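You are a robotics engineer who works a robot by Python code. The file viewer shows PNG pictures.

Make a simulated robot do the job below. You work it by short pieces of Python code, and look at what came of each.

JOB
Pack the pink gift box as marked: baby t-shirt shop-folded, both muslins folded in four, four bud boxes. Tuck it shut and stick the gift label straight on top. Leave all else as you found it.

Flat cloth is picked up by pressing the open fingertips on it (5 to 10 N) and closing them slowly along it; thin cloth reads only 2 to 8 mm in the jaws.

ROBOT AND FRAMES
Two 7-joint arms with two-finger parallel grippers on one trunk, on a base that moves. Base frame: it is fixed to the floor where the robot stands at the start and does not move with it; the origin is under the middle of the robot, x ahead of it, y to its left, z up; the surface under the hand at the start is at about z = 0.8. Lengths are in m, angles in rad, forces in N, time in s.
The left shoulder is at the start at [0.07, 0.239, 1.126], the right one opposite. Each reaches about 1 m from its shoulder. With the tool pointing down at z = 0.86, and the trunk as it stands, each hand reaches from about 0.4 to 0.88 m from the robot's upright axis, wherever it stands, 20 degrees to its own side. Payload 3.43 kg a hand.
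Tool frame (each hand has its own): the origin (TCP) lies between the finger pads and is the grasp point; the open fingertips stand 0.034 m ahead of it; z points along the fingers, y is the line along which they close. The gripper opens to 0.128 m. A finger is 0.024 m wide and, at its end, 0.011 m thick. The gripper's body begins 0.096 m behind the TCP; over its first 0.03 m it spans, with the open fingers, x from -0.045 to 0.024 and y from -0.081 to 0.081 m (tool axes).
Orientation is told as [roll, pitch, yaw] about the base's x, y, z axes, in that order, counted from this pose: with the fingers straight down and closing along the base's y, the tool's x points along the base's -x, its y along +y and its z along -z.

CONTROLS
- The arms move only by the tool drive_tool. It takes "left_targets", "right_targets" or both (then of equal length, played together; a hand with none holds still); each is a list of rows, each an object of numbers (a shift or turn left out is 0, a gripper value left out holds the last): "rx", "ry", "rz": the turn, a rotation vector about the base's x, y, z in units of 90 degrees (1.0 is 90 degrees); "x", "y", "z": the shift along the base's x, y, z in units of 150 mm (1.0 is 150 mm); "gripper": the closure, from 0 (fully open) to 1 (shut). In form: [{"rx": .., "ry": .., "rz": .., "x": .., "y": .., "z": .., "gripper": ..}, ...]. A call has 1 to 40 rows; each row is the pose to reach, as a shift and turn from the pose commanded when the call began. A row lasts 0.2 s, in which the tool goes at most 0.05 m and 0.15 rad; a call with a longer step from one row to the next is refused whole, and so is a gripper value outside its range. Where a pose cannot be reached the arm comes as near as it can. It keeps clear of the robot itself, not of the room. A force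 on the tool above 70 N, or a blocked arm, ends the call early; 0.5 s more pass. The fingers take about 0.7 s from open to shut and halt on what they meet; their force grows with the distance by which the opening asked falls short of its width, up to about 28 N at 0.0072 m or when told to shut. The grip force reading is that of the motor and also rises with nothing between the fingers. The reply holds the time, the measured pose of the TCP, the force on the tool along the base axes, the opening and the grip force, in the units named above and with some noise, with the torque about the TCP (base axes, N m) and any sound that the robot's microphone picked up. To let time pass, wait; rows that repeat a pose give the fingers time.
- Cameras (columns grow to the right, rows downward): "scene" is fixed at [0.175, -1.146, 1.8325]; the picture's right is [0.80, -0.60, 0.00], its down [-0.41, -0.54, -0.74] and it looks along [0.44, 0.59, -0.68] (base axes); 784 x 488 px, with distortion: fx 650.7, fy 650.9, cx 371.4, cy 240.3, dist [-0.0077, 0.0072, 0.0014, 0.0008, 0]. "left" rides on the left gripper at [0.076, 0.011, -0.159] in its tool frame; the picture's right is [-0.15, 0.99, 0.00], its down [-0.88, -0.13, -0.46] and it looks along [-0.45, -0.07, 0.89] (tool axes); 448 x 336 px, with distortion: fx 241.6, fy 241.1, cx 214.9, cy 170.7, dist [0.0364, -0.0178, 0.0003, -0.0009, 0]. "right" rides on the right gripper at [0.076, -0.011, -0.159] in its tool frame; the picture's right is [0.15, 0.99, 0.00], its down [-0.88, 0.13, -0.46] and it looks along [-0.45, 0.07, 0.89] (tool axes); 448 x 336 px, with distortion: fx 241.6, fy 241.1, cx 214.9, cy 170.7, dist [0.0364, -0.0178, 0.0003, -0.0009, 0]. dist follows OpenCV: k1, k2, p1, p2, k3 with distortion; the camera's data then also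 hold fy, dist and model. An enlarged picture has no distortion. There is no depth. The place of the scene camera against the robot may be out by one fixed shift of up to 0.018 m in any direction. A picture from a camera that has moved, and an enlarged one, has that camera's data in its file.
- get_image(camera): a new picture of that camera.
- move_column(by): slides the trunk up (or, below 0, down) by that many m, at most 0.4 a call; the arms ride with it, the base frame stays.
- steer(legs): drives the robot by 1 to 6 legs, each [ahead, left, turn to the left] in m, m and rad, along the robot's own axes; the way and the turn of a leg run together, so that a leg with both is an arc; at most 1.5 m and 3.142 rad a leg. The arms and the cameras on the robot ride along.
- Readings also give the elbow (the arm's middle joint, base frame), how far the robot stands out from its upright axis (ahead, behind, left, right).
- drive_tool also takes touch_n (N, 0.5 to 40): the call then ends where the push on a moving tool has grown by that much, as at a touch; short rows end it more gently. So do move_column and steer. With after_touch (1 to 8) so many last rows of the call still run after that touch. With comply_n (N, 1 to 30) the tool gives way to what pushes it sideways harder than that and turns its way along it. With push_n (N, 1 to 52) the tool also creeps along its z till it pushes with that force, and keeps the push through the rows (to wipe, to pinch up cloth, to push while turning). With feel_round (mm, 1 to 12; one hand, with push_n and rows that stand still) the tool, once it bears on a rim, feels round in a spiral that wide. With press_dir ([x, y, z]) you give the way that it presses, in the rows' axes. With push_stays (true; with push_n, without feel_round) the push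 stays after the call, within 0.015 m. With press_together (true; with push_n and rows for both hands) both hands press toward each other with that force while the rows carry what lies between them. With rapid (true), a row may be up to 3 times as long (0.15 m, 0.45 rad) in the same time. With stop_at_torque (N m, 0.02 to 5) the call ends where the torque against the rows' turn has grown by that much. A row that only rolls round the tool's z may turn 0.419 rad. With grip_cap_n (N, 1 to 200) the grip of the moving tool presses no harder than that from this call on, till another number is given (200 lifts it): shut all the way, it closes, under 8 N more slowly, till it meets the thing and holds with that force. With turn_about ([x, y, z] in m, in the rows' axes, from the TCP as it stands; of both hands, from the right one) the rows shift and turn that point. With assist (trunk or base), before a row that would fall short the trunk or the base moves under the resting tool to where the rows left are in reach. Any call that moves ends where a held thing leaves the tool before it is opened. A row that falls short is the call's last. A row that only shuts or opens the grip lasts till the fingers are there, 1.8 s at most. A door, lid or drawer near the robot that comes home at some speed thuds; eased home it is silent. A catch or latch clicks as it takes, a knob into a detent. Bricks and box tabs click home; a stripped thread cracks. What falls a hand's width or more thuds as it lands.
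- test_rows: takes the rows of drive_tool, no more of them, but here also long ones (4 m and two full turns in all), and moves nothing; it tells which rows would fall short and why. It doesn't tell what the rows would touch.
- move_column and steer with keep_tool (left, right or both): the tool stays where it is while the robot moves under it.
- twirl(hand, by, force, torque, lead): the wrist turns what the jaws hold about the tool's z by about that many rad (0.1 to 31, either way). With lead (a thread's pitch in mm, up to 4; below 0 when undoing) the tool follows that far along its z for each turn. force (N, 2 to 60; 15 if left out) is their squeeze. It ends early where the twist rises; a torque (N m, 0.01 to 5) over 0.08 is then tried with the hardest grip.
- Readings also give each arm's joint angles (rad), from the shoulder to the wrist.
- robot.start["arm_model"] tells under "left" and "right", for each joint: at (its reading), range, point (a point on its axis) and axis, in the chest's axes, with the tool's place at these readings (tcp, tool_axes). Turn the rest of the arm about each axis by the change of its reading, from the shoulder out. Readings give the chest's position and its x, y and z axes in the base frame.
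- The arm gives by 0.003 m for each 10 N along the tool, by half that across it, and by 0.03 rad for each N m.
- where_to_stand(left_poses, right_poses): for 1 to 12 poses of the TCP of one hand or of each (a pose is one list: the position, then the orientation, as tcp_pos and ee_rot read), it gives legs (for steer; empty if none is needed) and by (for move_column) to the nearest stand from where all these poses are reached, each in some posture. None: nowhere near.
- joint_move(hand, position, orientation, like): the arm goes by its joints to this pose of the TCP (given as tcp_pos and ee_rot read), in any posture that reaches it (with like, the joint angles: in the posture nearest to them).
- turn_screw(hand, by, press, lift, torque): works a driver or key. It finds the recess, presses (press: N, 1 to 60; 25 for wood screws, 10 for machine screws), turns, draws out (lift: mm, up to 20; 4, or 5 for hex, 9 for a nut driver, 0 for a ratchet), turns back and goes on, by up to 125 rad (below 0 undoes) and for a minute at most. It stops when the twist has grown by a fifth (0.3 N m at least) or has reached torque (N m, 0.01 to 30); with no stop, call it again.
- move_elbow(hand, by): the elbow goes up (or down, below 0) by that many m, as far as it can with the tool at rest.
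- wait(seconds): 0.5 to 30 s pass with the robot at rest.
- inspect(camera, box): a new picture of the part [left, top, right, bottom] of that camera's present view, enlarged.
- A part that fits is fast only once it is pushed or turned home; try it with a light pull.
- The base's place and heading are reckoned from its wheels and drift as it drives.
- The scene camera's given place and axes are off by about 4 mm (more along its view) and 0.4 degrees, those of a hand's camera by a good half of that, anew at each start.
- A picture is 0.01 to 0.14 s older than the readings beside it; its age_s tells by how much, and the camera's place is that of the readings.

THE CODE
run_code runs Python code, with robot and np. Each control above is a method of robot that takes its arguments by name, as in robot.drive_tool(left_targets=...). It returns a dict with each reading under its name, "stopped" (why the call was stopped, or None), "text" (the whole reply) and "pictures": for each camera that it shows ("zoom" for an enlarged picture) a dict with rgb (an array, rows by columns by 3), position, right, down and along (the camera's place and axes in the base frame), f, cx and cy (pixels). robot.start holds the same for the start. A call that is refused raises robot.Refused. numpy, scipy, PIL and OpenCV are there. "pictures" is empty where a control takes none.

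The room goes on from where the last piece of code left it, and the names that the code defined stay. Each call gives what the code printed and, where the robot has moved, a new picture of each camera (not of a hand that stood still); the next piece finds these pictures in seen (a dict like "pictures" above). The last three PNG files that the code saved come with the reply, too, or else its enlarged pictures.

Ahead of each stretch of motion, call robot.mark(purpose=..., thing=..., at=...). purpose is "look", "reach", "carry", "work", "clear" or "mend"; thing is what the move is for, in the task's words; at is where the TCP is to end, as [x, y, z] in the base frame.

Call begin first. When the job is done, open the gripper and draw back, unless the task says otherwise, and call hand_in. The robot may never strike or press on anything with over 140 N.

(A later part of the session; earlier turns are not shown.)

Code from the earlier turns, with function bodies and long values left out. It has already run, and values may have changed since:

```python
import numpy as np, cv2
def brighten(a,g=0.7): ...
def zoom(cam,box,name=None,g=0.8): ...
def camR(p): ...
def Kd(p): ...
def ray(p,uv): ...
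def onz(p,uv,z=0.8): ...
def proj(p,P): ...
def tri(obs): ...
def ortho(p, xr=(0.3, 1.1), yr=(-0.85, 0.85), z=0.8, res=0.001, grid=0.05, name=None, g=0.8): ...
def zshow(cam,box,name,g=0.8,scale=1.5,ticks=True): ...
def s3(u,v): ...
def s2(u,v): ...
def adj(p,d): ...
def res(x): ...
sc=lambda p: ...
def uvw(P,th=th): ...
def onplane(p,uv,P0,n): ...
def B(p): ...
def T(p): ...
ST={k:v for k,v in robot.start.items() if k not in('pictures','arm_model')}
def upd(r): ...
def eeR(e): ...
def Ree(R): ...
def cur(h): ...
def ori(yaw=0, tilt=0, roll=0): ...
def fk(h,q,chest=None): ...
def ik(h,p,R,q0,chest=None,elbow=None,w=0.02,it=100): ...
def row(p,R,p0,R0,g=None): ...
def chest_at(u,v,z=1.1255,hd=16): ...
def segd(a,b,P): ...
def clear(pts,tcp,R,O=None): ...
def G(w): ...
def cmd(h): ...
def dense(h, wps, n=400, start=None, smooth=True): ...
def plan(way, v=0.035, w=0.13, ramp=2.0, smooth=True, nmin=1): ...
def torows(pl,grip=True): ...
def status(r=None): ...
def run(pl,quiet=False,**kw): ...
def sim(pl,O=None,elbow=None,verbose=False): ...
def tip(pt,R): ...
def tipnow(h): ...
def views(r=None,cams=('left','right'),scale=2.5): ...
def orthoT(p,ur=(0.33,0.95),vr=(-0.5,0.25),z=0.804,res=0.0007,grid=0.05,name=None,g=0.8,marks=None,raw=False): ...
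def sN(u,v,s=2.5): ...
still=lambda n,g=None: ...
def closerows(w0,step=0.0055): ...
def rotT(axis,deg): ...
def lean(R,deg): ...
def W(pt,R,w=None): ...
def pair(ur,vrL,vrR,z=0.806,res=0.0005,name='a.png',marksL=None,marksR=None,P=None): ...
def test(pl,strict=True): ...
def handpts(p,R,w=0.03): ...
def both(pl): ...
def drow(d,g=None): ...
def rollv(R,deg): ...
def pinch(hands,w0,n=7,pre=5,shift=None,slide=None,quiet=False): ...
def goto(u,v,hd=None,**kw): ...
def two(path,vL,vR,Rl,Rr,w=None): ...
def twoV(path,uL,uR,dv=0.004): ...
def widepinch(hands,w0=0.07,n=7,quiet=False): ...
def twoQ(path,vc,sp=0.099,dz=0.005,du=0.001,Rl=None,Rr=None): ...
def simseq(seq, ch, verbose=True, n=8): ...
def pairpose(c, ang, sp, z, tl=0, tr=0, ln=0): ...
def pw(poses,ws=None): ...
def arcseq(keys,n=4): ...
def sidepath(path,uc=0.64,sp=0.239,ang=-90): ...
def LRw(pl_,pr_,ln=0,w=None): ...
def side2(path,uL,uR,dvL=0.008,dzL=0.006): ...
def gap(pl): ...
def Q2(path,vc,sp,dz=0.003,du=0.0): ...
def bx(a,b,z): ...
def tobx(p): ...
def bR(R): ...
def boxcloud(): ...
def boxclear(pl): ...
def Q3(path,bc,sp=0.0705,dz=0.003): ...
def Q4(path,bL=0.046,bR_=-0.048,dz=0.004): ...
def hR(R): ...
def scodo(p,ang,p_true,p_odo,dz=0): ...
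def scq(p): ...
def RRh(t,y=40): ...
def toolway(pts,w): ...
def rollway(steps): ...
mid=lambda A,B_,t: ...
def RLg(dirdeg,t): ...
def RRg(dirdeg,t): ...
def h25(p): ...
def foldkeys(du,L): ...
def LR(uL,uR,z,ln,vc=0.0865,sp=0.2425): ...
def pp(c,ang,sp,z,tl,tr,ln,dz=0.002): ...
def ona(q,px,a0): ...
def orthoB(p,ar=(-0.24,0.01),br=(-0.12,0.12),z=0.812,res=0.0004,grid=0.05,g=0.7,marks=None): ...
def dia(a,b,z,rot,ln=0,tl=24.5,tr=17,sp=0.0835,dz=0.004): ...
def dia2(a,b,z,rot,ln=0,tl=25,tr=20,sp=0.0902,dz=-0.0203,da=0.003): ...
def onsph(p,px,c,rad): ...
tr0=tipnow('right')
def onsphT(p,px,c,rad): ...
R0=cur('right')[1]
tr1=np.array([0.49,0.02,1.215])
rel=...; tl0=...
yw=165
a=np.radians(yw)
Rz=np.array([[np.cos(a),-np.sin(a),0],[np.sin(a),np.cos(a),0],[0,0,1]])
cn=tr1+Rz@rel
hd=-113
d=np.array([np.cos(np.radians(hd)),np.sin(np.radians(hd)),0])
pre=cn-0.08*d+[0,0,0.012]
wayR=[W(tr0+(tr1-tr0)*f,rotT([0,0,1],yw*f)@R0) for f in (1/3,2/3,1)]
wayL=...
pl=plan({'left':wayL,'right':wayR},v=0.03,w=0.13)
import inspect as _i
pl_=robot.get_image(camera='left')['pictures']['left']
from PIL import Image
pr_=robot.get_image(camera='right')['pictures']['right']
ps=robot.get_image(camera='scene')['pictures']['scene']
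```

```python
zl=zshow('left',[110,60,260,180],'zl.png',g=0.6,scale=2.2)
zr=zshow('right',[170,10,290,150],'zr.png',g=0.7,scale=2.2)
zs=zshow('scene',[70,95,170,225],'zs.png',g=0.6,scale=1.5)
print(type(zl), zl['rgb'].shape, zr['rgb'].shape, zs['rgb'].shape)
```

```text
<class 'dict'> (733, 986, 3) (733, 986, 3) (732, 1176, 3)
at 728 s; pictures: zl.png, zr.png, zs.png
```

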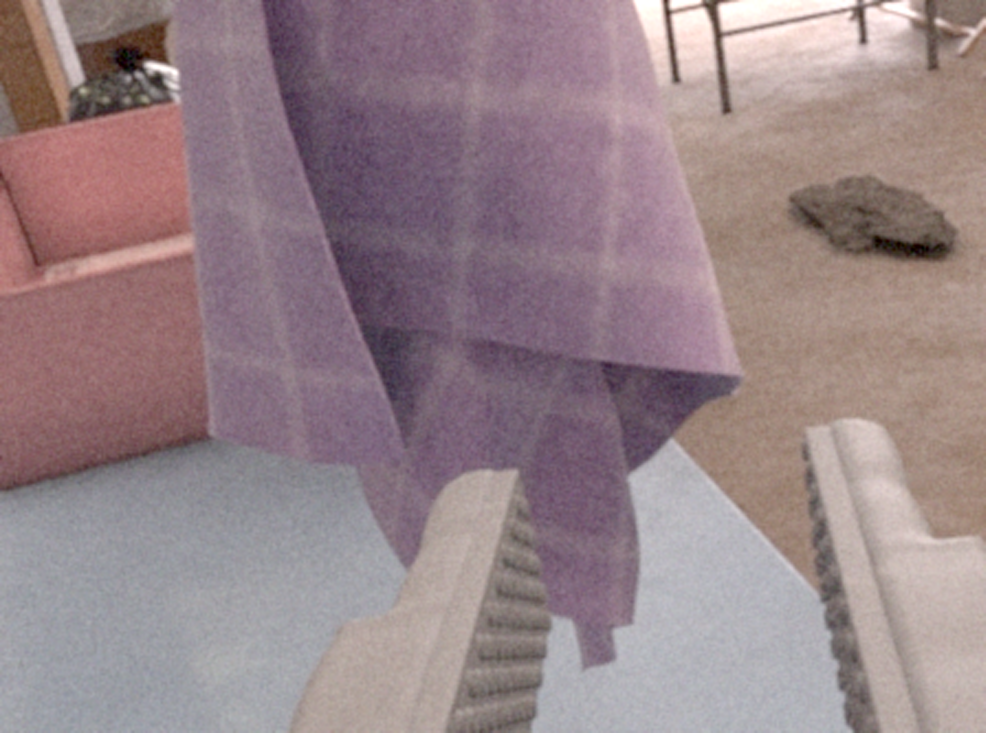

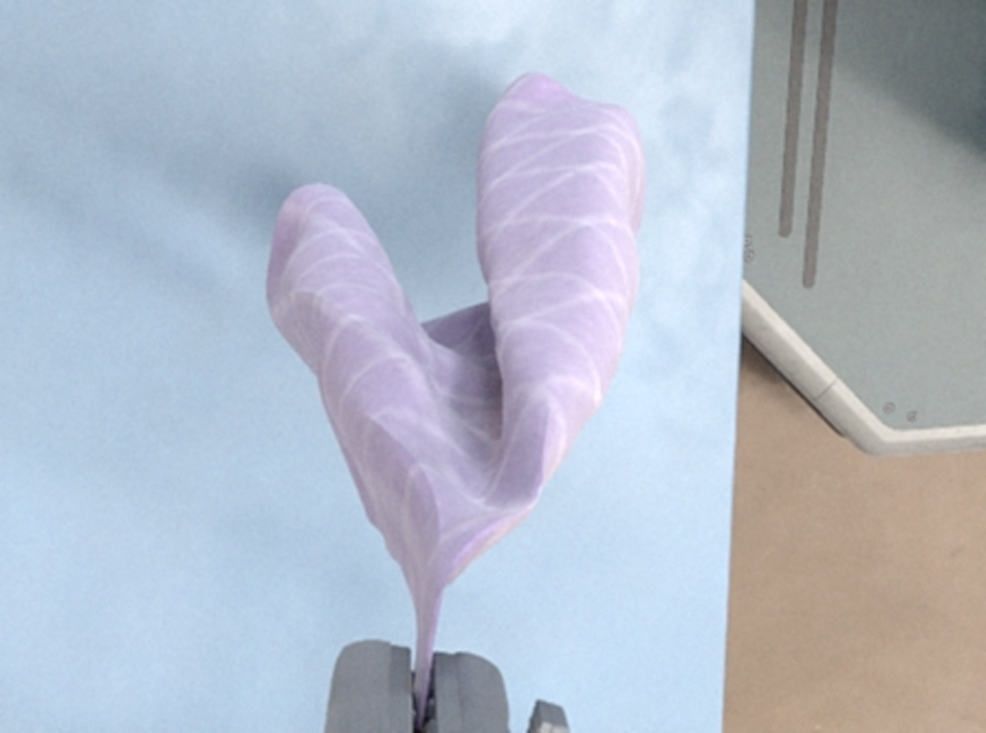

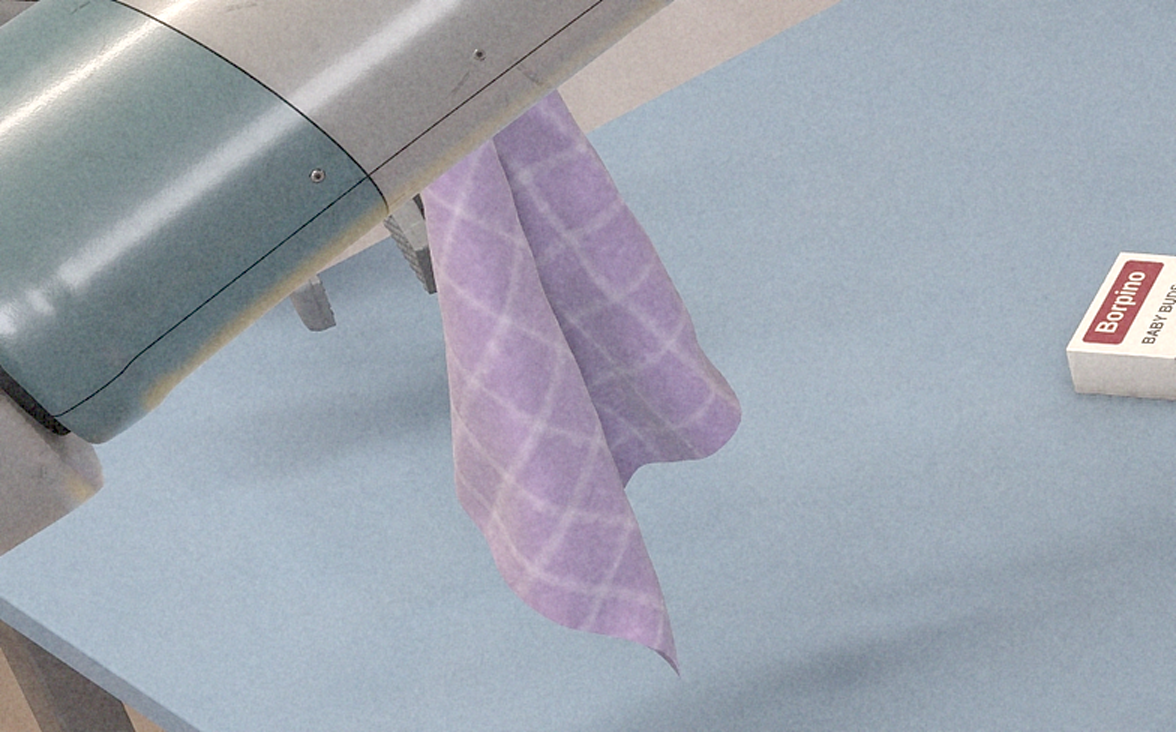

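```python
tR=tipnow('right'); print(tR)
Rr=cur('right')[1] if isinstance(cur('right'),tuple) else None
print(cur('right')); print(cmd('right'))
def rayT(p,uv):
    d=ray(p,uv)
    return d
print(ray(zl,(405,465)))
for z in (0.955,0.965,0.975):
    print(z,[np.round(T(onz(zl,px,z)),3) for px in [(405,465),(300,458),(210,435)]])
am=robot.start['arm_model']
for h in ('left','right'):
    print(h,[j['range'] for j in am[h]['joints']] if isinstance(am[h],dict) and 'joints' in am[h] else am[h])
print(np.round(RLg(-113,85),2)); print(np.round(RRg(87,-6),2))
```

```text
[0.4897 0.019  1.2149]
(array([0.4653, 0.1499, 1.2487]), array([[-0.0386, -0.9992,  0.0058],
       [-0.9945,  0.039 ,  0.0977],
       [-0.0978, -0.002 , -0.9952]]))
(array([0.4654, 0.1509, 1.2488]), array([[-0.0368, -0.9993,  0.0037],
       [-0.9942,  0.037 ,  0.1008],
       [-0.1008,  0.    , -0.9949]]))
[[ 0.1104 -0.9211 -0.3733]]
0.955 [array([0.499, 0.008, 0.955]), array([ 0.518, -0.013,  0.955]), array([ 0.534, -0.044,  0.955])]
0.965 [array([0.503, 0.033, 0.965]), array([0.52 , 0.013, 0.965]), array([ 0.535, -0.015,  0.965])]
0.975 [array([0.507, 0.058, 0.975]), array([0.523, 0.04 , 0.975]), array([0.536, 0.014, 0.975])]
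left {'at': [1.89717, 0.46845, -1.60727, 1.5317, -1.28718, 1.69122, -2.06682], 'range': [[-1.15192, 2.96706], [-0.40143, 2.56563], [-2.56563, 2.56563], [0.03491, 2.51327], [-2.86234, 2.86234], [-2.00713, 2.00713], [-3.00197, 3.00197]], 'point': [[0.0654, 0.1641, 0.0005], [0.0654, 0.2402, 0.0005], [0.1739, 0.2983, 0.0376], [0.4413, 0.4046, 0.128], [0.519, 0.3264, 0.1507], [0.6269, 0.1265, 0.179], [0.6273, 0.1266, 0.124]], 'axis': [[0.0, -1.0, 0.0007], [-0.3245, 0.0007, 0.9459], [-0.844, -0.4517, -0.2892], [0.3087, 0.0319, -0.9506], [-0.4713, 0.8733, -0.1238], [0.8796, 0.4757, 0.0072], [-0.0081, -0.0002, 1.0]], 'slides': [False, False, False, False, False, False, False], 'tcp': [0.6288, 0.1266, -0.057], 'tool_axes': [[-1.0, 0.0002, -0.0081], [0.0002, 1.0, 0.0002], [0.0081, 0.0002, -1.0]]}
right {'at': [2.04448, 0.93899, -1.60832, 2.1773, -1.14424, 1.68983, -1.88321], 'range': [[-1.15192, 2.96706], [-0.40143, 2.56563], [-2.56563, 2.56563], [0.03491, 2.51327], [-2.86234, 2.86234], [-2.00713, 2.00713], [-3.00197, 3.00197]], 'point': [[0.0654, -0.1625, 0.0007], [0.0654, -0.2387, 0.0008], [0.1328, -0.3424, 0.0358], [0.314, -0.565, 0.1284], [0.3744, -0.4739, 0.1551], [0.4439, -0.2576, 0.183], [0.4443, -0.2575, 0.128]], 'axis': [[0.0, -1.0, 0.0007], [0.4598, -0.0006, -0.888], [0.5244, -0.8068, 0.2721], [-0.4326, 0.0227, 0.9013], [0.3037, 0.9449, 0.1219], [-0.9518, 0.3066, -0.0056], [0.0064, 0.0014, -1.0]], 'slides': [False, False, False, False, False, False, False], 'tcp': [0.4454, -0.2573, -0.053], 'tool_axes': [[-1.0, -0.0008, -0.0064], [-0.0008, 1.0, 0.0014], [0.0064, 0.0014, -1.0]]}
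[[-0.01 -0.99 -0.12]
 [-0.09  0.12 -0.99]
 [ 1.    0.   -0.09]]
[[-0.22  0.97  0.02]
 [ 0.97  0.22 -0.1 ]
 [-0.1   0.   -0.99]]
at 728 s; pictures: none, as the robot has not moved
```

```python
def Tdir(d):
    c,s=np.cos(np.radians(16)),np.sin(np.radians(16))
    return np.array([c*d[0]+s*d[1],-s*d[0]+c*d[1],d[2]])
print(T([1,0,0]),Tdir([1,0,0]))
C=T(zl['position']); print(C,zl['f'])
def slope(px):
    d=Tdir(ray(zl,px)[0]); return d/np.hypot(d[0],d[1])
for seq in ([(228,42),(262,213),(290,375),(300,455)],[(470,95),(462,248),(458,340)],[(615,108),(605,268),(600,360)]):
    s=[slope(p) for p in seq]
    print([np.round(x,3) for x in s],[round(0.03/(s[i][2]-s[i+1][2]),3) for i in range(len(s)-1)])
for d in (0.22,0.24,0.26,0.28): print(d,np.round(C+d*slope((405,465)),3),np.round(C+d*slope((210,435)),3))
# far lobe bottom in scene and right
try:
    print(T(tri([(scq(zs),(738,415)),(zr,(305,190))])))
except Exception as e: print('e',e)
import dis
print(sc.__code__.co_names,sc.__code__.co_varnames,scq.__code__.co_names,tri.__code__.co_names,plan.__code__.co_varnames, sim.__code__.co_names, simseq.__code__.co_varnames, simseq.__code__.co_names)
```

```text
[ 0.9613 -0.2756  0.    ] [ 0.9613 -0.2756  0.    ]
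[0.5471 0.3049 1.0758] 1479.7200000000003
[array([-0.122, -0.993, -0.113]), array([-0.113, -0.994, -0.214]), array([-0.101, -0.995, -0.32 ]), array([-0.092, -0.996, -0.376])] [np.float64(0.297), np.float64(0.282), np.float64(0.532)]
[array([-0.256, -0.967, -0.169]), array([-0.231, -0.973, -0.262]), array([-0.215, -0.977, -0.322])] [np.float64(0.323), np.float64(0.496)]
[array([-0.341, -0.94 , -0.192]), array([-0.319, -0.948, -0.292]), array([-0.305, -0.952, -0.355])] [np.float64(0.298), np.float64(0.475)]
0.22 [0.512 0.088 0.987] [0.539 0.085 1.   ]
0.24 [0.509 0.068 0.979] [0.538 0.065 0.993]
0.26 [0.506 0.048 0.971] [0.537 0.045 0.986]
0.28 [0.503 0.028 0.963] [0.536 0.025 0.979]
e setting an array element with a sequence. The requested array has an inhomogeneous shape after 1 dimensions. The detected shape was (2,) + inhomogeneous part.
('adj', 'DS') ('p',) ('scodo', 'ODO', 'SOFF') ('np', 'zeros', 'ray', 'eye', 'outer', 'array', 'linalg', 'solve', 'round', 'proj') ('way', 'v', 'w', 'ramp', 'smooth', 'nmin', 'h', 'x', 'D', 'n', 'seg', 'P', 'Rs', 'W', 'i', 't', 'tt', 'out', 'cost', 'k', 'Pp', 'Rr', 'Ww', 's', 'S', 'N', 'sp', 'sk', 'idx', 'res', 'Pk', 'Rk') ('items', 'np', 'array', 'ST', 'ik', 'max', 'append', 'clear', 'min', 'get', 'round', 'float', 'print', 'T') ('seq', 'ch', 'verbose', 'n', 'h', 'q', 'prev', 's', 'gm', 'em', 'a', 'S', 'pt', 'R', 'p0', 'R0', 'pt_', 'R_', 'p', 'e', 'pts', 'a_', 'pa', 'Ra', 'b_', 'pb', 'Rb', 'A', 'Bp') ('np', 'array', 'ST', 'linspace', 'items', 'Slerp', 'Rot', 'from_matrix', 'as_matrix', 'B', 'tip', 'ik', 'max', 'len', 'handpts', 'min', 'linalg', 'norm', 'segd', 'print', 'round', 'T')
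at 728 s; pictures: none, as the robot has not moved
```

```python
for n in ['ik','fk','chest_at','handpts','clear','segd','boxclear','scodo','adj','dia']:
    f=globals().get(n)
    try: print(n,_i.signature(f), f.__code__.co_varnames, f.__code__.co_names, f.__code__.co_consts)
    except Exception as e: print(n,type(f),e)
dis.dis(simseq)
print(ST.keys()); print({k:v for k,v in ST.items() if k not in('left','right')}); print(ST['left'])
```

```text
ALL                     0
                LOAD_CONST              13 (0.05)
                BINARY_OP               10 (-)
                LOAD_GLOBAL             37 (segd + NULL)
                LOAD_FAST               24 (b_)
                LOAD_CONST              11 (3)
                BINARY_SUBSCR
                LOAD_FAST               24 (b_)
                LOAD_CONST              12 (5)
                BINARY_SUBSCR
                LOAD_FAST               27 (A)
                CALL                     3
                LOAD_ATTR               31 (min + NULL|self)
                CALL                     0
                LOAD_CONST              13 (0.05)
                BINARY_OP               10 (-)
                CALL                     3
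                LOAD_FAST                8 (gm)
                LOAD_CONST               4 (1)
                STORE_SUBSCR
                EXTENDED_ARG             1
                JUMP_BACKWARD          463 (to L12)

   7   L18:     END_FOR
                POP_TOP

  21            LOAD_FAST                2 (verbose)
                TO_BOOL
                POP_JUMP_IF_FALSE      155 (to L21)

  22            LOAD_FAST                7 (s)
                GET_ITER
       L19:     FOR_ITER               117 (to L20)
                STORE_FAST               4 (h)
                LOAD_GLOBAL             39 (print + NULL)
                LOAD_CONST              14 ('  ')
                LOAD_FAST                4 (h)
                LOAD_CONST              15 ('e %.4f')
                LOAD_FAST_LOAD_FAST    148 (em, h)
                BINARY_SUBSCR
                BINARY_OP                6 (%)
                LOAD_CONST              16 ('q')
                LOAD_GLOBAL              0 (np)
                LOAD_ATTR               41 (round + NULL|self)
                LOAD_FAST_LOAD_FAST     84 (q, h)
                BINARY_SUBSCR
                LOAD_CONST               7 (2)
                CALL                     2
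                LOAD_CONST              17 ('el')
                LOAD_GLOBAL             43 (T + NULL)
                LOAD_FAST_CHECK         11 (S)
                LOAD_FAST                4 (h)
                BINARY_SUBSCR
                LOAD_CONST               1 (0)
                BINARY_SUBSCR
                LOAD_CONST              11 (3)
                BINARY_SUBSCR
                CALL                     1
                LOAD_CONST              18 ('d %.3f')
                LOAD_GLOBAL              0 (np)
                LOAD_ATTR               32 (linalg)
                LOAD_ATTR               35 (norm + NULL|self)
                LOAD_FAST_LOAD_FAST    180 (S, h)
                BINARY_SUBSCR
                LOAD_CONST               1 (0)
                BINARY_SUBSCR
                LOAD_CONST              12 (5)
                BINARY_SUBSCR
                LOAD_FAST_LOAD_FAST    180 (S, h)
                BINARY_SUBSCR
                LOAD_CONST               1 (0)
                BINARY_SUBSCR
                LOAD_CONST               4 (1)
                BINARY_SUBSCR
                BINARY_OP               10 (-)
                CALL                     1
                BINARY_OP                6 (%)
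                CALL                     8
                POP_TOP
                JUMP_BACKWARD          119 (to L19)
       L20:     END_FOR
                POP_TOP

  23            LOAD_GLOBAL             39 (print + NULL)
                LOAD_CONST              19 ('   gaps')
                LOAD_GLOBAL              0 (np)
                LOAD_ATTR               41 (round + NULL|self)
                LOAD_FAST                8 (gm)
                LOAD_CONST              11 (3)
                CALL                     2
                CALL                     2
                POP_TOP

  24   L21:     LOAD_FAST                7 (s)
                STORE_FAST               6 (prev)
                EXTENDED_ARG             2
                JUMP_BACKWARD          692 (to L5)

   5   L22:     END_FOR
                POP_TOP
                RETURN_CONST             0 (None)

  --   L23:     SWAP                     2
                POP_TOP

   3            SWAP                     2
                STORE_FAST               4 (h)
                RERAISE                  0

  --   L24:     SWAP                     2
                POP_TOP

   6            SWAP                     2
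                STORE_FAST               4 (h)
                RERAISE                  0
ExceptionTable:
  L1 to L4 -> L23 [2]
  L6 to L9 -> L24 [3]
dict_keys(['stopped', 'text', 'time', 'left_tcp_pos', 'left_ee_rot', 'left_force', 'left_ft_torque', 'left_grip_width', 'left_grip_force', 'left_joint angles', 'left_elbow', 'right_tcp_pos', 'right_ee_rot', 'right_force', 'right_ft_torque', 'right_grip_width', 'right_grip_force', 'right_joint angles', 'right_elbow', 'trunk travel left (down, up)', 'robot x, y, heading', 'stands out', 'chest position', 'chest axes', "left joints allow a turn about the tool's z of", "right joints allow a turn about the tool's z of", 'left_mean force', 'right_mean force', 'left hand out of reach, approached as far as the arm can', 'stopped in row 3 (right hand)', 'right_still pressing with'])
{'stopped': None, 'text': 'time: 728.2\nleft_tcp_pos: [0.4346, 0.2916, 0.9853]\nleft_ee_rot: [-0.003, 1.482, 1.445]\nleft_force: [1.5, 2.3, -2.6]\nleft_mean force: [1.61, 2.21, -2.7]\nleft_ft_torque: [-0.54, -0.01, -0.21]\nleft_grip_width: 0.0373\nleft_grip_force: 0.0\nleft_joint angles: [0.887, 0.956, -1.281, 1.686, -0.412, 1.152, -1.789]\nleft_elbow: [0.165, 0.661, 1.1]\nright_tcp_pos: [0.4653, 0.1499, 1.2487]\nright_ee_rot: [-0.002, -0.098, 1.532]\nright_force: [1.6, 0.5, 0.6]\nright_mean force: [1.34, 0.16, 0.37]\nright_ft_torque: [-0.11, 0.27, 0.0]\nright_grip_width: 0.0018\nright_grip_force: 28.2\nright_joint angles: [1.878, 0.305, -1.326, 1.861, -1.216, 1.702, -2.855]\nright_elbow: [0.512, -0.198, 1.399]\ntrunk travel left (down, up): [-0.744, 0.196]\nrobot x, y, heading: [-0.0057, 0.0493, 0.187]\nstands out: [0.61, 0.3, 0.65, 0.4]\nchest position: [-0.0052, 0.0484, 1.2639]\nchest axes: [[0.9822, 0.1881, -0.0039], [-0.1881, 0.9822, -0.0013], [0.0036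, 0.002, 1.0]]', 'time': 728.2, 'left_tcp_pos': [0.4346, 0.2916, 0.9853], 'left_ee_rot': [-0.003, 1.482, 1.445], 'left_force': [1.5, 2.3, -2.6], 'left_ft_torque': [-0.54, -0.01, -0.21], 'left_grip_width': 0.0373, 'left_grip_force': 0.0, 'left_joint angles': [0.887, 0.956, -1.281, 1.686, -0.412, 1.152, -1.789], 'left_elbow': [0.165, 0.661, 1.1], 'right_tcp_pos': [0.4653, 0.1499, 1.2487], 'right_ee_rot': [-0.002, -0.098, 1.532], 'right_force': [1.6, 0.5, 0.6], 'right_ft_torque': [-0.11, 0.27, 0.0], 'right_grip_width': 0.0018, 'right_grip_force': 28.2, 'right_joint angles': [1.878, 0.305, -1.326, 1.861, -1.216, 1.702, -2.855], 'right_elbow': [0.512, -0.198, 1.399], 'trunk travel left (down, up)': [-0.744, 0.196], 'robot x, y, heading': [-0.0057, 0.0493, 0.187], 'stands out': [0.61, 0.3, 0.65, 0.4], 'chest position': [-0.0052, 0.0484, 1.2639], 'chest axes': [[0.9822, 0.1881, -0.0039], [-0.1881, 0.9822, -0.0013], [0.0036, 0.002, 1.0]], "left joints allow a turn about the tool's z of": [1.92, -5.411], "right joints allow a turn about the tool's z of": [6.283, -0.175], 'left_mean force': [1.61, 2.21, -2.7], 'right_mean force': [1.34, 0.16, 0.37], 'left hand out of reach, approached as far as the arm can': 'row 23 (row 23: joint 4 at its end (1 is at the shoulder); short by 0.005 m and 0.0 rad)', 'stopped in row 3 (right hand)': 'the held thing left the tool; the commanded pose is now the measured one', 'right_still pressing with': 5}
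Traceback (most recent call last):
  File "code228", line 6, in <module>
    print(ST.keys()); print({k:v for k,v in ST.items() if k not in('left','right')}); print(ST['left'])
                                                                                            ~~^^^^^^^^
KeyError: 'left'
at 728 s; pictures: none, as the robot has not moved
```

```python
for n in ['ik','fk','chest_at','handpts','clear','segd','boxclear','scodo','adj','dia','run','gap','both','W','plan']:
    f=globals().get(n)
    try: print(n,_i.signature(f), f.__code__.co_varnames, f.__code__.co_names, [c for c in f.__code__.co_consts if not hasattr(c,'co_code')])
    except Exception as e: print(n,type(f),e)
print(chest_at(0,0,0) if chest_at.__code__.co_argcount<=4 else None)
```

```text
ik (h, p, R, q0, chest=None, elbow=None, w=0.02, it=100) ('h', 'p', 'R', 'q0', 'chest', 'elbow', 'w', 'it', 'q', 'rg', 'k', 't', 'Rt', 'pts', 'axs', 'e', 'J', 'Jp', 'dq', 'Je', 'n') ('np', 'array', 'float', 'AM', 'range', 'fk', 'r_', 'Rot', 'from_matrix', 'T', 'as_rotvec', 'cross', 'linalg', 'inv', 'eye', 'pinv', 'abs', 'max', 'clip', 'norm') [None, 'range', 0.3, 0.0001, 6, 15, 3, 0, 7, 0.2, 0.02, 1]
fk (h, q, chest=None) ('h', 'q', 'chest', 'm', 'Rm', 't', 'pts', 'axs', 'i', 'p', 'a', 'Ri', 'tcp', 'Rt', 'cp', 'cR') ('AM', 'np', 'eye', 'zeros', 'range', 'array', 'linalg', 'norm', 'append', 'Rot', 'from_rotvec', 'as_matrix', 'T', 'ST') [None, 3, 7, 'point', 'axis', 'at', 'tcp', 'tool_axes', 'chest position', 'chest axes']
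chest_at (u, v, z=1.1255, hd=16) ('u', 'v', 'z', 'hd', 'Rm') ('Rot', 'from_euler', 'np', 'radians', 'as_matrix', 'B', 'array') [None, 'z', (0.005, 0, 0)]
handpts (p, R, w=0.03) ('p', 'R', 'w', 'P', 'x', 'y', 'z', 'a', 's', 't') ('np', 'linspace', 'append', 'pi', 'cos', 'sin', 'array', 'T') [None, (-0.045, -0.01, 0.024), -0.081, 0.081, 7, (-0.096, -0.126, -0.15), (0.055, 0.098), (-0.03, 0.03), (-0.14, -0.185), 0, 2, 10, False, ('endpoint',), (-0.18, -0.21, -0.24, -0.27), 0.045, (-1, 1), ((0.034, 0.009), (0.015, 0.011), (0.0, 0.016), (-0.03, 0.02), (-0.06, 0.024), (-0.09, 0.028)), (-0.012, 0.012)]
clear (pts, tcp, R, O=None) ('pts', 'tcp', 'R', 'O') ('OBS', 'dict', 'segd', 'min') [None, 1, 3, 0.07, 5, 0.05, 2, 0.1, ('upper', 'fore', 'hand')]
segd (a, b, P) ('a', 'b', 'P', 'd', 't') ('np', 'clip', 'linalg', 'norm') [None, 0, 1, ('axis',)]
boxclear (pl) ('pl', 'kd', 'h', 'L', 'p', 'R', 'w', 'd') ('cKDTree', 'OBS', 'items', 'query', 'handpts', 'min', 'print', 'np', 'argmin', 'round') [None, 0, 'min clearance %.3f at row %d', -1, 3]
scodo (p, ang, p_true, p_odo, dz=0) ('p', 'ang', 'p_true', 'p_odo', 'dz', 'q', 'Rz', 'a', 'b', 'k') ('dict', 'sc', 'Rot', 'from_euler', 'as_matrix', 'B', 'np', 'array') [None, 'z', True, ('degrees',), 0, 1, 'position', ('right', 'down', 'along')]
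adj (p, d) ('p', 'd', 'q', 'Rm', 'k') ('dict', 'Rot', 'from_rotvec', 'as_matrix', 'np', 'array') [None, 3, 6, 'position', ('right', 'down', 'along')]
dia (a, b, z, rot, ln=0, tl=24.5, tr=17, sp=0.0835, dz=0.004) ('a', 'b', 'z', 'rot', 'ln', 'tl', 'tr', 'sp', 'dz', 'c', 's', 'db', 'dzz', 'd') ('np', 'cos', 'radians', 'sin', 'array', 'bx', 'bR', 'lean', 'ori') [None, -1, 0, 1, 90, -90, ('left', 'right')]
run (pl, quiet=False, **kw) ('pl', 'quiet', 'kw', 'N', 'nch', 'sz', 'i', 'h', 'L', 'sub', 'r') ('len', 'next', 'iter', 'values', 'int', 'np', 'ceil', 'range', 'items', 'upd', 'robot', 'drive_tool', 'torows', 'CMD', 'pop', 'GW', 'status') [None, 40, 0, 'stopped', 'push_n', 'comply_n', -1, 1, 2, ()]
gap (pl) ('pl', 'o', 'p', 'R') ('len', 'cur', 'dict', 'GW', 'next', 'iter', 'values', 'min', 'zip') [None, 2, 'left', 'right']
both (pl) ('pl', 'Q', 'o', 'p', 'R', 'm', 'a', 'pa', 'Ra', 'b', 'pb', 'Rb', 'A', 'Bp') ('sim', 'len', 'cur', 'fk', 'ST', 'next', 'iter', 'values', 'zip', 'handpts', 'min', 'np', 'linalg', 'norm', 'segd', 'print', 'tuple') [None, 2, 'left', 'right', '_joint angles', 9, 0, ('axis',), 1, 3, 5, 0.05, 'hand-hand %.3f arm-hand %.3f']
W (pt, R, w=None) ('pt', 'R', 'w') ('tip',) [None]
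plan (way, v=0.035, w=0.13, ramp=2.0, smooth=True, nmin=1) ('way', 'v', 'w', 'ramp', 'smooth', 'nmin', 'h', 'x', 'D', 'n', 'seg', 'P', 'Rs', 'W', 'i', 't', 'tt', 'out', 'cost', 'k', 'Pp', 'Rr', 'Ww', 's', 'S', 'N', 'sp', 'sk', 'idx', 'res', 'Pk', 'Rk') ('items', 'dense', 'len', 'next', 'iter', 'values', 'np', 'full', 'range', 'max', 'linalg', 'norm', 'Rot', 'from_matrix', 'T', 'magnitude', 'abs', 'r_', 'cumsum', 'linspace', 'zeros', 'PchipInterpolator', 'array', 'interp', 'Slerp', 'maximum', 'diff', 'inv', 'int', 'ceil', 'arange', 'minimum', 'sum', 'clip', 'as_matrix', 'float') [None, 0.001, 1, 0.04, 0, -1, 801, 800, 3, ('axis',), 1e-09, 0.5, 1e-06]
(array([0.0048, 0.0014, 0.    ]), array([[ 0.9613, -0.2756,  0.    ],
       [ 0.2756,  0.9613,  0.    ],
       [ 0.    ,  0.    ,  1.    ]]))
at 728 s; pictures: none, as the robot has not moved
```

```python
from scipy.spatial.transform import Rotation as Rot
RT=Rot.from_euler('z',16,degrees=True).as_matrix()
print(tip(tipnow('right'),cur('right')[1]),cur('right')[0])
def EP(pr,ea,ln,tl=-5,tr=90,sp=0.242,dd=0.012,el=0):
    """pr: right tip (T); ea: azimuth of edge right->left (T,deg); ln: + = top toward ea+90; el: elevation of edge"""
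    a=np.radians(ea); e=np.array([np.cos(a),np.sin(a),0]); n=np.array([-np.sin(a),np.cos(a),0]); up=np.array([0,0,1.])
    E=np.radians(el); e,up=e*np.cos(E)+up*np.sin(E),up*np.cos(E)-e*np.sin(E)
    f=np.radians(ln); b=-n*np.sin(f)-up*np.cos(f)
    def M(x,z): return RT@np.c_[x,np.cross(z,x),z]
    t=np.radians(tl); RL=M(-e*np.cos(t)-b*np.sin(t),b*np.cos(t)-e*np.sin(t))
    t=np.radians(tr); RR=M(b*np.sin(t)-e*np.cos(t),b*np.cos(t)+e*np.sin(t))
    pr=np.array(pr,float)
    return {'left':(pr+e*sp+b*dd,RL),'right':(pr,RR)}
print(np.round(EP((0,0,0),90,0,tl=85)['left'][1]-RLg(-90,85),3))
ch=(np.array(ST['chest position']),np.array(ST['chest axes']).T)
def drapeseq(v0,ur=0.336,tl=-8,tr=88,ea=0):
    K=[(-0.045,1.087,0),(0.015,1.052,-5),(0.12,0.962,-10),(0.195,0.928,-10),(0.14,0.917,10),(0.094,0.903,22),(0.054,0.875,32),(0.012,0.83,38)]
    return [EP((ur,v0-x,z),ea,ln,tl,tr) for x,z,ln in K]
for (ub,vb,hd,zc) in [(-0.12,0.40,-30,1.2),(-0.05,0.47,-42,1.2)]:
    print('=====',ub,vb,hd,zc)
    simseq(drapeseq(0.15),chest_at(ub,vb,zc,16+hd),n=4)
```

```text
[0.4886 0.0158 1.2487] [0.4653 0.1499 1.2487]
[[ 0. -0.  0.]
 [-0. -0. -0.]
 [ 0.  0. -0.]]
===== -0.12 0.4 -30 1.2
   left e 0.0000 q [ 1.82  0.47 -1.6   1.42 -1.5   1.67 -1.68] el [0.4769 0.524  1.297 ] d 0.627
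   right e 0.0875 q [ 2.23 -0.38 -2.55  2.49 -2.84  1.99 -0.04] el [0.1903 0.1492 1.4211] d 0.318
   gaps [0.181 0.236]
   left e 0.0000 q [ 1.77  0.28 -1.65  1.19 -1.53  1.69 -1.73] el [0.4615 0.4407 1.2828] d 0.673
   right e 0.1145 q [ 2.14 -0.38 -2.55  2.49 -2.84  1.99  0.14] el [0.2074 0.1393 1.3888] d 0.318
   gaps [0.181 0.226]
   left e 0.0001 q [ 1.62 -0.15 -1.73  0.49 -1.6   1.64 -2.  ] el [0.3761 0.2812 1.2181] d 0.758
   right e 0.2413 q [ 1.94 -0.38 -2.55  2.49 -2.84  1.99  0.38] el [0.2334 0.1242 1.3186] d 0.318
   gaps [0.181 0.223]
   left e 0.0444 q [ 1.55 -0.38 -1.78  0.08 -1.58  1.57 -2.16] el [0.3302 0.238  1.1949] d 0.767
   right e 0.3138 q [ 0.04  0.62 -0.37  2.2  -2.84  0.4  -2.63] el [-0.259  -0.0746  0.8487] d 0.414
   gaps [0.181 0.218]
   left e 0.2745 q [ 1.56 -0.38 -1.54  0.05 -1.43  1.5  -2.98] el [0.3    0.2158 1.1982] d 0.767
   right e 0.0558 q [-0.03  0.47 -0.38  2.26 -2.84  0.48 -2.98] el [-0.2515 -0.0121  0.8131] d 0.395
   gaps [0.181 0.204]
   left e 0.3690 q [ 1.79 -0.38 -1.46  0.05 -1.46  1.58 -2.98] el [0.2913 0.2211 1.2893] d 0.767
   right e 0.1530 q [-0.06  0.4  -0.47  2.29 -2.84  0.53 -2.98] el [-0.2495  0.0215  0.7997] d 0.383
   gaps [0.181 0.26 ]
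   left e 0.4872 q [ 1.95 -0.38 -1.45  0.05 -1.48  1.62 -2.98] el [0.2751 0.2305 1.3474] d 0.767
   right e 0.2397 q [-0.11  0.34 -0.55  2.29 -2.84  0.54 -2.98] el [-0.2538  0.0555  0.7904] d 0.385
   gaps [0.181 0.348]
   left e 0.5708 q [ 2.   -0.38 -1.46  0.05 -1.5   1.63 -2.98] el [0.2685 0.2342 1.3645] d 0.767
   right e 0.3114 q [-0.18  0.25 -0.59  2.21 -2.84  0.47 -2.98] el [-0.264   0.1067  0.7829] d 0.410
   gaps [0.181 0.361]
===== -0.05 0.47 -42 1.2
   left e 0.0000 q [ 1.84  0.62 -1.6   1.64 -1.48  1.71 -1.39] el [0.5752 0.5284 1.2976] d 0.572
   right e 0.1337 q [ 0.18  0.06 -0.6   2.49 -2.84  1.28 -2.98] el [-0.082   0.1698  0.7846] d 0.318
   gaps [0.181 0.267]
   left e 0.0000 q [ 1.78  0.43 -1.65  1.42 -1.51  1.72 -1.45] el [0.5562 0.4498 1.2846] d 0.626
   right e 0.1122 q [ 0.16  0.22 -0.45  2.49 -2.78  1.05 -2.97] el [-0.1381  0.1232  0.7894] d 0.318
   gaps [0.181 0.264]
   left e 0.0001 q [ 1.64  0.09 -1.72  0.87 -1.57  1.68 -1.65] el [0.4858 0.3191 1.2283] d 0.722
   right e 0.0168 q [ 0.1   0.52 -0.4   2.28 -2.52  0.55 -2.98] el [-0.2396  0.0481  0.8281] d 0.387
   gaps [0.181 0.256]
   left e 0.0180 q [ 1.56 -0.23 -1.74  0.25 -1.61  1.62 -1.94] el [0.3493 0.2145 1.1861] d 0.767
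   right e 0.0001 q [ 0.22  0.73 -0.53  2.07 -2.36  0.26 -2.98] el [-0.2673 -0.0247  0.8854] d 0.452
   gaps [0.181 0.226]
   left e 0.0001 q [ 1.58  0.3  -1.69  1.23 -1.68  1.31 -1.44] el [0.5376 0.391  1.2009] d 0.665
   right e 0.0001 q [ 0.16  0.68 -0.6   2.17 -2.81  0.31 -2.98] el [-0.2663 -0.0001  0.8655] d 0.424
   gaps [0.181 0.254]
   left e 0.0000 q [ 1.53  0.53 -1.68  1.57 -1.84  1.11 -1.27] el [0.5763 0.4852 1.1822] d 0.590
   right e 0.0869 q [ 0.1   0.61 -0.63  2.22 -2.84  0.36 -2.98] el [-0.2637  0.0337  0.8424] d 0.408
   gaps [0.181 0.268]
   left e 0.0000 q [ 1.43  0.71 -1.67  1.77 -2.04  0.92 -1.15] el [0.5878 0.561  1.15  ] d 0.540
   right e 0.1754 q [ 0.03  0.54 -0.67  2.22 -2.84  0.37 -2.98] el [-0.2649  0.0712  0.8231] d 0.407
   gaps [0.181 0.268]
   left e 0.0000 q [ 1.3   0.83 -1.67  1.86 -2.24  0.76 -1.08] el [0.5837 0.62   1.1148] d 0.515
   right e 0.2499 q [-0.07  0.45 -0.7   2.16 -2.84  0.31 -2.98] el [-0.2695  0.1228  0.8046] d 0.427
   gaps [0.181 0.268]
at 728 s; pictures: none, as the robot has not moved
```

```python
from scipy.optimize import least_squares
import time
print([type(x) for x in fk('right',np.array(ST['right_joint angles']))])
RG=np.array(am['right']['range'])
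def ik2(h,pT,R,q0,ch,qref=None,wm=0.004):
    p=B(tip(pT,R)); mid=RG.mean(1); half=(RG[:,1]-RG[:,0])/2
    def f(q):
        t,Rt=fk(h,q,ch)[:2]
        return np.r_[t-p,0.3*Rot.from_matrix(Rt@R.T).as_rotvec(),wm*((q-mid)/half)**3,0.0008*(q-q0)]
    s=least_squares(f,np.clip(q0,RG[:,0]+1e-3,RG[:,1]-1e-3),bounds=(RG[:,0],RG[:,1]),max_nfev=25,xtol=1e-4,ftol=1e-4)
    q=s.x; return q,np.linalg.norm(s.fun[:6]),np.min(np.minimum(q-RG[:,0],RG[:,1]-q))
def chk(seq,ch,q0=None,verbose=False):
    out={}
    for h in seq[0]:
        q=np.array(q0[h] if q0 else ST[h+'_joint angles']); em=0; mm=9
        for s in seq:
            q,e,m=ik2(h,s[h][0],s[h][1],q,ch); em=max(em,e); mm=min(mm,m)
            if verbose: print(h,np.round(q,2),'e %.4f m %.2f'%(e,m),'el',np.round(T(fk(h,q,ch)[2][3]),2))
        out[h]=(round(em,4),round(mm,2))
    return out
t0=time.time()
for (ub,vb,hd) in [(-0.05,0.47,-45),(0.0,0.52,-55),(0.0,0.56,-65),(0.0,0.6,-75),(-0.1,0.45,-55)]:
    print(ub,vb,hd,chk(drapeseq(0.15),chest_at(ub,vb,1.2,16+hd)),round(time.time()-t0,1))
```

```text
[<class 'numpy.ndarray'>, <class 'numpy.ndarray'>, <class 'numpy.ndarray'>, <class 'numpy.ndarray'>]
-0.05 0.47 -45 {'left': (np.float64(0.0052), np.float64(0.17)), 'right': (np.float64(0.1338), np.float64(0.0))} 0.3
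0.0 0.52 -55 {'left': (np.float64(0.0001), np.float64(0.37)), 'right': (np.float64(0.111), np.float64(0.0))} 0.6
0.0 0.56 -65 {'left': (np.float64(0.0001), np.float64(0.34)), 'right': (np.float64(0.0867), np.float64(0.0))} 0.9
0.0 0.6 -75 {'left': (np.float64(0.0001), np.float64(0.25)), 'right': (np.float64(0.0623), np.float64(0.0))} 1.2
-0.1 0.45 -55 {'left': (np.float64(0.0), np.float64(0.34)), 'right': (np.float64(0.1243), np.float64(0.0))} 1.5
at 728 s; pictures: none, as the robot has not moved
```

```python
print(chk([{'right':s['right']} for s in drapeseq(0.15)],chest_at(0,0.56,1.2,16-65),verbose=True))
rng=np.random.default_rng(0)
def multi(h,pose,ch,n=25):
    sols=[]
    for k in range(n):
        q,e,m=ik2(h,pose[0],pose[1],rng.uniform(RG[:,0],RG[:,1]),ch)
        q,e,m=ik2(h,pose[0],pose[1],q,ch)
        if e<0.002: sols.append((round(m,2),np.round(q,2)))
    sols.sort(key=lambda x:-x[0]); return sols[:4]
S=drapeseq(0.15)
for i in (0,3,7): print(i,multi('right',S[i]['right'],chest_at(0,0.56,1.2,16-65)))
```

```text
right [ 0.69  0.37 -0.98  2.43 -2.76  0.84 -2.62] e 0.0001 m 0.08 el [-0.19  0.09  0.9 ]
right [ 0.71  0.49 -0.99  2.28 -2.65  0.59 -2.61] e 0.0001 m 0.22 el [-0.23  0.08  0.92]
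right [ 0.86  0.63 -1.25  1.91 -2.5   0.09 -2.61] e 0.0000 m 0.36 el [-0.27  0.04  0.97]
right [ 1.07  0.63 -1.54  1.64 -2.4  -0.21 -2.57] e 0.0000 m 0.43 el [-0.26  0.01  1.03]
right [ 0.85  0.62 -1.32  1.79 -2.66 -0.03 -2.82] e 0.0001 m 0.18 el [-0.27  0.05  0.97]
right [ 0.71  0.59 -1.23  1.88 -2.83  0.07 -2.98] e 0.0001 m 0.03 el [-0.27  0.08  0.93]
right [ 0.78  0.6  -1.35  1.89 -2.86  0.07 -3.  ] e 0.0423 m 0.00 el [-0.27  0.06  0.94]
right [ 0.83  0.58 -1.47  1.87 -2.86  0.06 -3.  ] e 0.0867 m 0.00 el [-0.26  0.05  0.95]
{'right': (np.float64(0.0867), np.float64(0.0))}
0 [(np.float64(0.08), array([ 1.65,  0.42, -2.05,  2.43,  2.62,  0.94, -1.16])), (np.float64(0.08), array([ 0.7 ,  0.37, -0.99,  2.43, -2.77,  0.84, -2.61])), (np.float64(0.08), array([ 0.7 ,  0.37, -0.99,  2.43, -2.77,  0.84, -2.61])), (np.float64(0.08), array([ 0.7 ,  0.37, -0.98,  2.43, -2.76,  0.84, -2.61]))]
3 [(np.float64(0.87), array([ 0.88,  0.6 , -1.25,  1.64, -0.4 ,  0.18,  1.58])), (np.float64(0.87), array([ 0.89,  0.6 , -1.26,  1.64, -0.39,  0.18,  1.57])), (np.float64(0.87), array([ 1.  ,  0.62, -1.44,  1.64,  0.4 ,  0.18,  0.86])), (np.float64(0.87), array([ 0.95,  0.62, -1.35,  1.64,  0.02,  0.16,  1.2 ]))]
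7 [(np.float64(0.63), array([ 0.39,  0.47, -1.08,  1.88,  0.74, -0.1 , -0.84])), (np.float64(0.63), array([ 0.24,  0.38, -0.86,  1.88,  1.24, -0.28, -1.45])), (np.float64(0.63), array([ 0.16,  0.31, -0.73,  1.88, -1.86,  0.4 ,  1.57])), (np.float64(0.63), array([ 0.25,  0.39, -0.88,  1.88,  1.22, -0.25, -1.42]))]
at 728 s; pictures: none, as the robot has not moved
```

```python
def drapeseq2(v0,ur=0.336,tl=0,tr=88,ea=0,lnf=30):
    K=[(-0.045,1.087,0),(0.015,1.052,0),(0.12,0.962,5),(0.195,0.928,5),(0.14,0.917,-8),(0.094,0.903,-lnf*0.6),(0.054,0.875,-lnf*0.9),(0.012,0.83,-lnf)]
    return [EP((ur,v0+x,z),ea,ln,tl,tr) for x,z,ln in K]
for zc in (1.15,1.26):
  for (ub,vb,hd) in [(-0.2,0.25,-15),(-0.15,0.35,-25),(-0.15,0.4,-35),(-0.1,0.45,-35),(-0.1,0.5,-45),(-0.05,0.55,-45),(0.0,0.56,-55),(-0.05,0.6,-55),(0.0,0.62,-65)]:
    r=chk(drapeseq2(-0.03),chest_at(ub,vb,zc,16+hd))
    print(zc,ub,vb,hd,{h:tuple(map(float,x)) for h,x in r.items()})
```

```text
1.15 -0.2 0.25 -15 {'left': (0.1011, 0.0), 'right': (0.1442, 0.0)}
1.15 -0.15 0.35 -25 {'left': (0.0982, 0.03), 'right': (0.0968, 0.0)}
1.15 -0.15 0.4 -35 {'left': (0.095, 0.14), 'right': (0.0687, 0.0)}
1.15 -0.1 0.45 -35 {'left': (0.105, 0.08), 'right': (0.045, 0.0)}
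1.15 -0.1 0.5 -45 {'left': (0.1042, 0.14), 'right': (0.0168, 0.0)}
1.15 -0.05 0.55 -45 {'left': (0.12, 0.14), 'right': (0.0002, 0.0)}
1.15 0.0 0.56 -55 {'left': (0.0763, 0.14), 'right': (0.0001, 0.02)}
1.15 -0.05 0.6 -55 {'left': (0.1211, 0.14), 'right': (0.0001, 0.05)}
1.15 0.0 0.62 -65 {'left': (0.0859, 0.14), 'right': (0.0001, 0.14)}
1.26 -0.2 0.25 -15 {'left': (0.1151, 0.0), 'right': (0.153, 0.0)}
1.26 -0.15 0.35 -25 {'left': (0.1122, 0.04), 'right': (0.1095, 0.0)}
1.26 -0.15 0.4 -35 {'left': (0.109, 0.14), 'right': (0.0814, 0.0)}
1.26 -0.1 0.45 -35 {'left': (0.1186, 0.09), 'right': (0.0614, 0.0)}
1.26 -0.1 0.5 -45 {'left': (0.1178, 0.14), 'right': (0.0327, 0.0)}
1.26 -0.05 0.55 -45 {'left': (0.1331, 0.14), 'right': (0.0109, 0.0)}
1.26 0.0 0.56 -55 {'left': (0.0905, 0.14), 'right': (0.0001, 0.0)}
1.26 -0.05 0.6 -55 {'left': (0.1342, 0.14), 'right': (0.0001, 0.03)}
1.26 0.0 0.62 -65 {'left': (0.0999, 0.14), 'right': (0.0001, 0.1)}
at 728 s; pictures: none, as the robot has not moved
```

```python
res=[]
t0=time.time()
for var in (1,2):
  for hd in (-50,-65,-80,-90):
    for ub in (0.0,0.1,0.2):
      for dv in ((0.35,0.45,0.55) if var==1 else (0.5,0.6,0.7)):
        for zc in (1.12,1.25):
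            S=drapeseq(0.0,tr=85) if var==1 else drapeseq2(0.0,tr=85)
            q0={'left':ST['left_joint angles'],'right':[1.0,0.6,-1.4,2.0,-0.4,0.6,1.6] if var==1 else ST['right_joint angles']}
            r=chk(S,chest_at(ub,dv,zc,16+hd),q0=q0)
            e=max(r['left'][0],r['right'][0]); m=min(r['left'][1],r['right'][1])
            if e<0.002: res.append((float(m),var,hd,ub,dv,zc,float(r['left'][1]),float(r['right'][1])))
res.sort(reverse=True)
for var in (1,2):
    for x in [x for x in res if x[1]==var][:12]: print(x)
print(time.time()-t0)
```

```text
(0.24, 1, -80, 0.0, 0.45, 1.25, 0.24, 0.39)
(0.21, 1, -80, 0.2, 0.55, 1.12, 0.21, 0.28)
(0.15, 1, -90, 0.2, 0.55, 1.12, 0.15, 0.42)
(0.11, 1, -80, 0.1, 0.45, 1.25, 0.11, 0.2)
(0.11, 1, -80, 0.1, 0.45, 1.12, 0.11, 0.12)
(0.1, 1, -90, 0.1, 0.55, 1.12, 0.1, 0.47)
(0.09, 1, -90, 0.0, 0.35, 1.25, 0.09, 0.3)
(0.09, 1, -90, 0.0, 0.35, 1.12, 0.09, 0.23)
(0.08, 1, -80, 0.0, 0.45, 1.12, 0.08, 0.31)
(0.07, 1, -90, 0.2, 0.55, 1.25, 0.07, 0.49)
(0.04, 1, -90, 0.1, 0.45, 1.25, 0.04, 0.32)
(0.03, 1, -65, 0.0, 0.35, 1.25, 0.33, 0.03)
(0.21, 2, -90, 0.1, 0.6, 1.12, 0.21, 0.25)
(0.18, 2, -80, 0.1, 0.6, 1.12, 0.18, 0.21)
(0.17, 2, -90, 0.1, 0.6, 1.25, 0.26, 0.17)
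(0.16, 2, -90, 0.0, 0.6, 1.25, 0.27, 0.16)
(0.16, 2, -90, 0.0, 0.6, 1.12, 0.16, 0.21)
(0.13, 2, -80, 0.2, 0.6, 1.25, 0.22, 0.13)
(0.13, 2, -80, 0.1, 0.6, 1.25, 0.26, 0.13)
(0.12, 2, -80, 0.2, 0.6, 1.12, 0.22, 0.12)
(0.11, 2, -90, 0.2, 0.6, 1.25, 0.11, 0.17)
(0.11, 2, -90, 0.2, 0.6, 1.12, 0.11, 0.23)
(0.08, 2, -90, 0.2, 0.7, 1.12, 0.08, 0.37)
(0.07, 2, -80, 0.0, 0.6, 1.12, 0.07, 0.15)
54.96665072441101
at 728 s; pictures: none, as the robot has not moved
```

```python
robot.mark(purpose='mend',thing='purple muslin',at=[float(x) for x in B((0.528,0.14,0.982))])
Rc=cmd('right')[1]; tR=tipnow('right')
R55=rotT('z',-55)@Rc if True else None
print(np.round(rotT('z',-55),2))
pl=plan({'right':[W(tR,R55)],'left':[W((0.524,0.105,0.982),RLg(-100,85),0.030)]},v=0.03,w=0.10)
test(pl); print(gap(pl)); both(pl)
r=run(pl)
robot.wait(seconds=1.0)
zl=zshow('left',[130,40,290,180],'zl.png',g=0.6,scale=2.2)
zs=zshow('scene',[70,95,170,225],'zs.png',g=0.6,scale=1.5)
```

```text
Traceback (most recent call last):
  File "code235", line 3, in <module>
    R55=rotT('z',-55)@Rc if True else None
        ~~~~^^^^^^^^^
  File "code16", line 2, in rotT
    def rotT(axis,deg): return Rot.from_rotvec(B(np.array(axis,float)/np.linalg.norm(axis))*np.radians(deg)).as_matrix()
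                                                 ~~~~~~~~^^^^^^^^^^^^
ValueError: could not convert string to float: 'z'
at 728 s; pictures: none, as the robot has not moved
```

```python
Z=(0,0,1)
R55=rotT(Z,-55)@Rc
pl=plan({'right':[W(tR,R55)],'left':[W((0.524,0.105,0.982),RLg(-100,85),0.030)]},v=0.03,w=0.10)
test(pl); print(gap(pl)); both(pl)
assert gap(pl)>0.02
r=run(pl)
robot.wait(seconds=1.0)
zl=zshow('left',[130,40,290,180],'zl.png',g=0.6,scale=2.2)
zs=zshow('scene',[70,95,170,225],'zs.png',g=0.6,scale=1.5)
```

```text
12 rows; every row is in reach
0.23511924476467874
right err 0.0001 {'upper': 0.235, 'fore': 0.255, 'hand': 0.437} q [ 2.    0.29 -1.47  1.88 -1.21  1.62 -1.91] el [ 0.4227 -0.322   1.4416]
left err 0.0001 {'upper': 0.8, 'fore': 0.732, 'hand': 0.6} q [ 0.84  0.96 -1.25  1.74 -0.39  0.9  -1.78] el [0.333  0.5947 1.0912]
hand-hand 0.231 arm-hand 0.344
stopped: None
  > left joints allow a turn about the tool's z of: [1.745, -5.585]
  > right joints allow a turn about the tool's z of: [5.76, -1.222]
left T [0.5299 0.1381 0.9849] z-ax [-0.17 -0.98 -0.08] y-ax [-0.99  0.17  0.  ] F [ 2.2  1.8 -3.5] w 0.0313 gf 0.0 q [ 0.83  0.97 -1.24  1.75 -0.39  0.89 -1.77] el [0.33  0.594 1.091]
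right T [0.4862 0.0172 1.249 ] z-ax [ 0.1   0.03 -0.99] y-ax [-0.29  0.96  0.  ] F [ 0.8 -0.3 -0.3] w 0.0018 gf 28.1 q [ 2.01  0.3  -1.47  1.89 -1.2   1.61 -1.9 ] el [ 0.42  -0.325  1.444]
t 731.5 chest [0.0082 0.048  1.2637] base [-0.0057, 0.0493, 0.187]
at 733 s; pictures: scene, right, left, zl.png, zs.png
```

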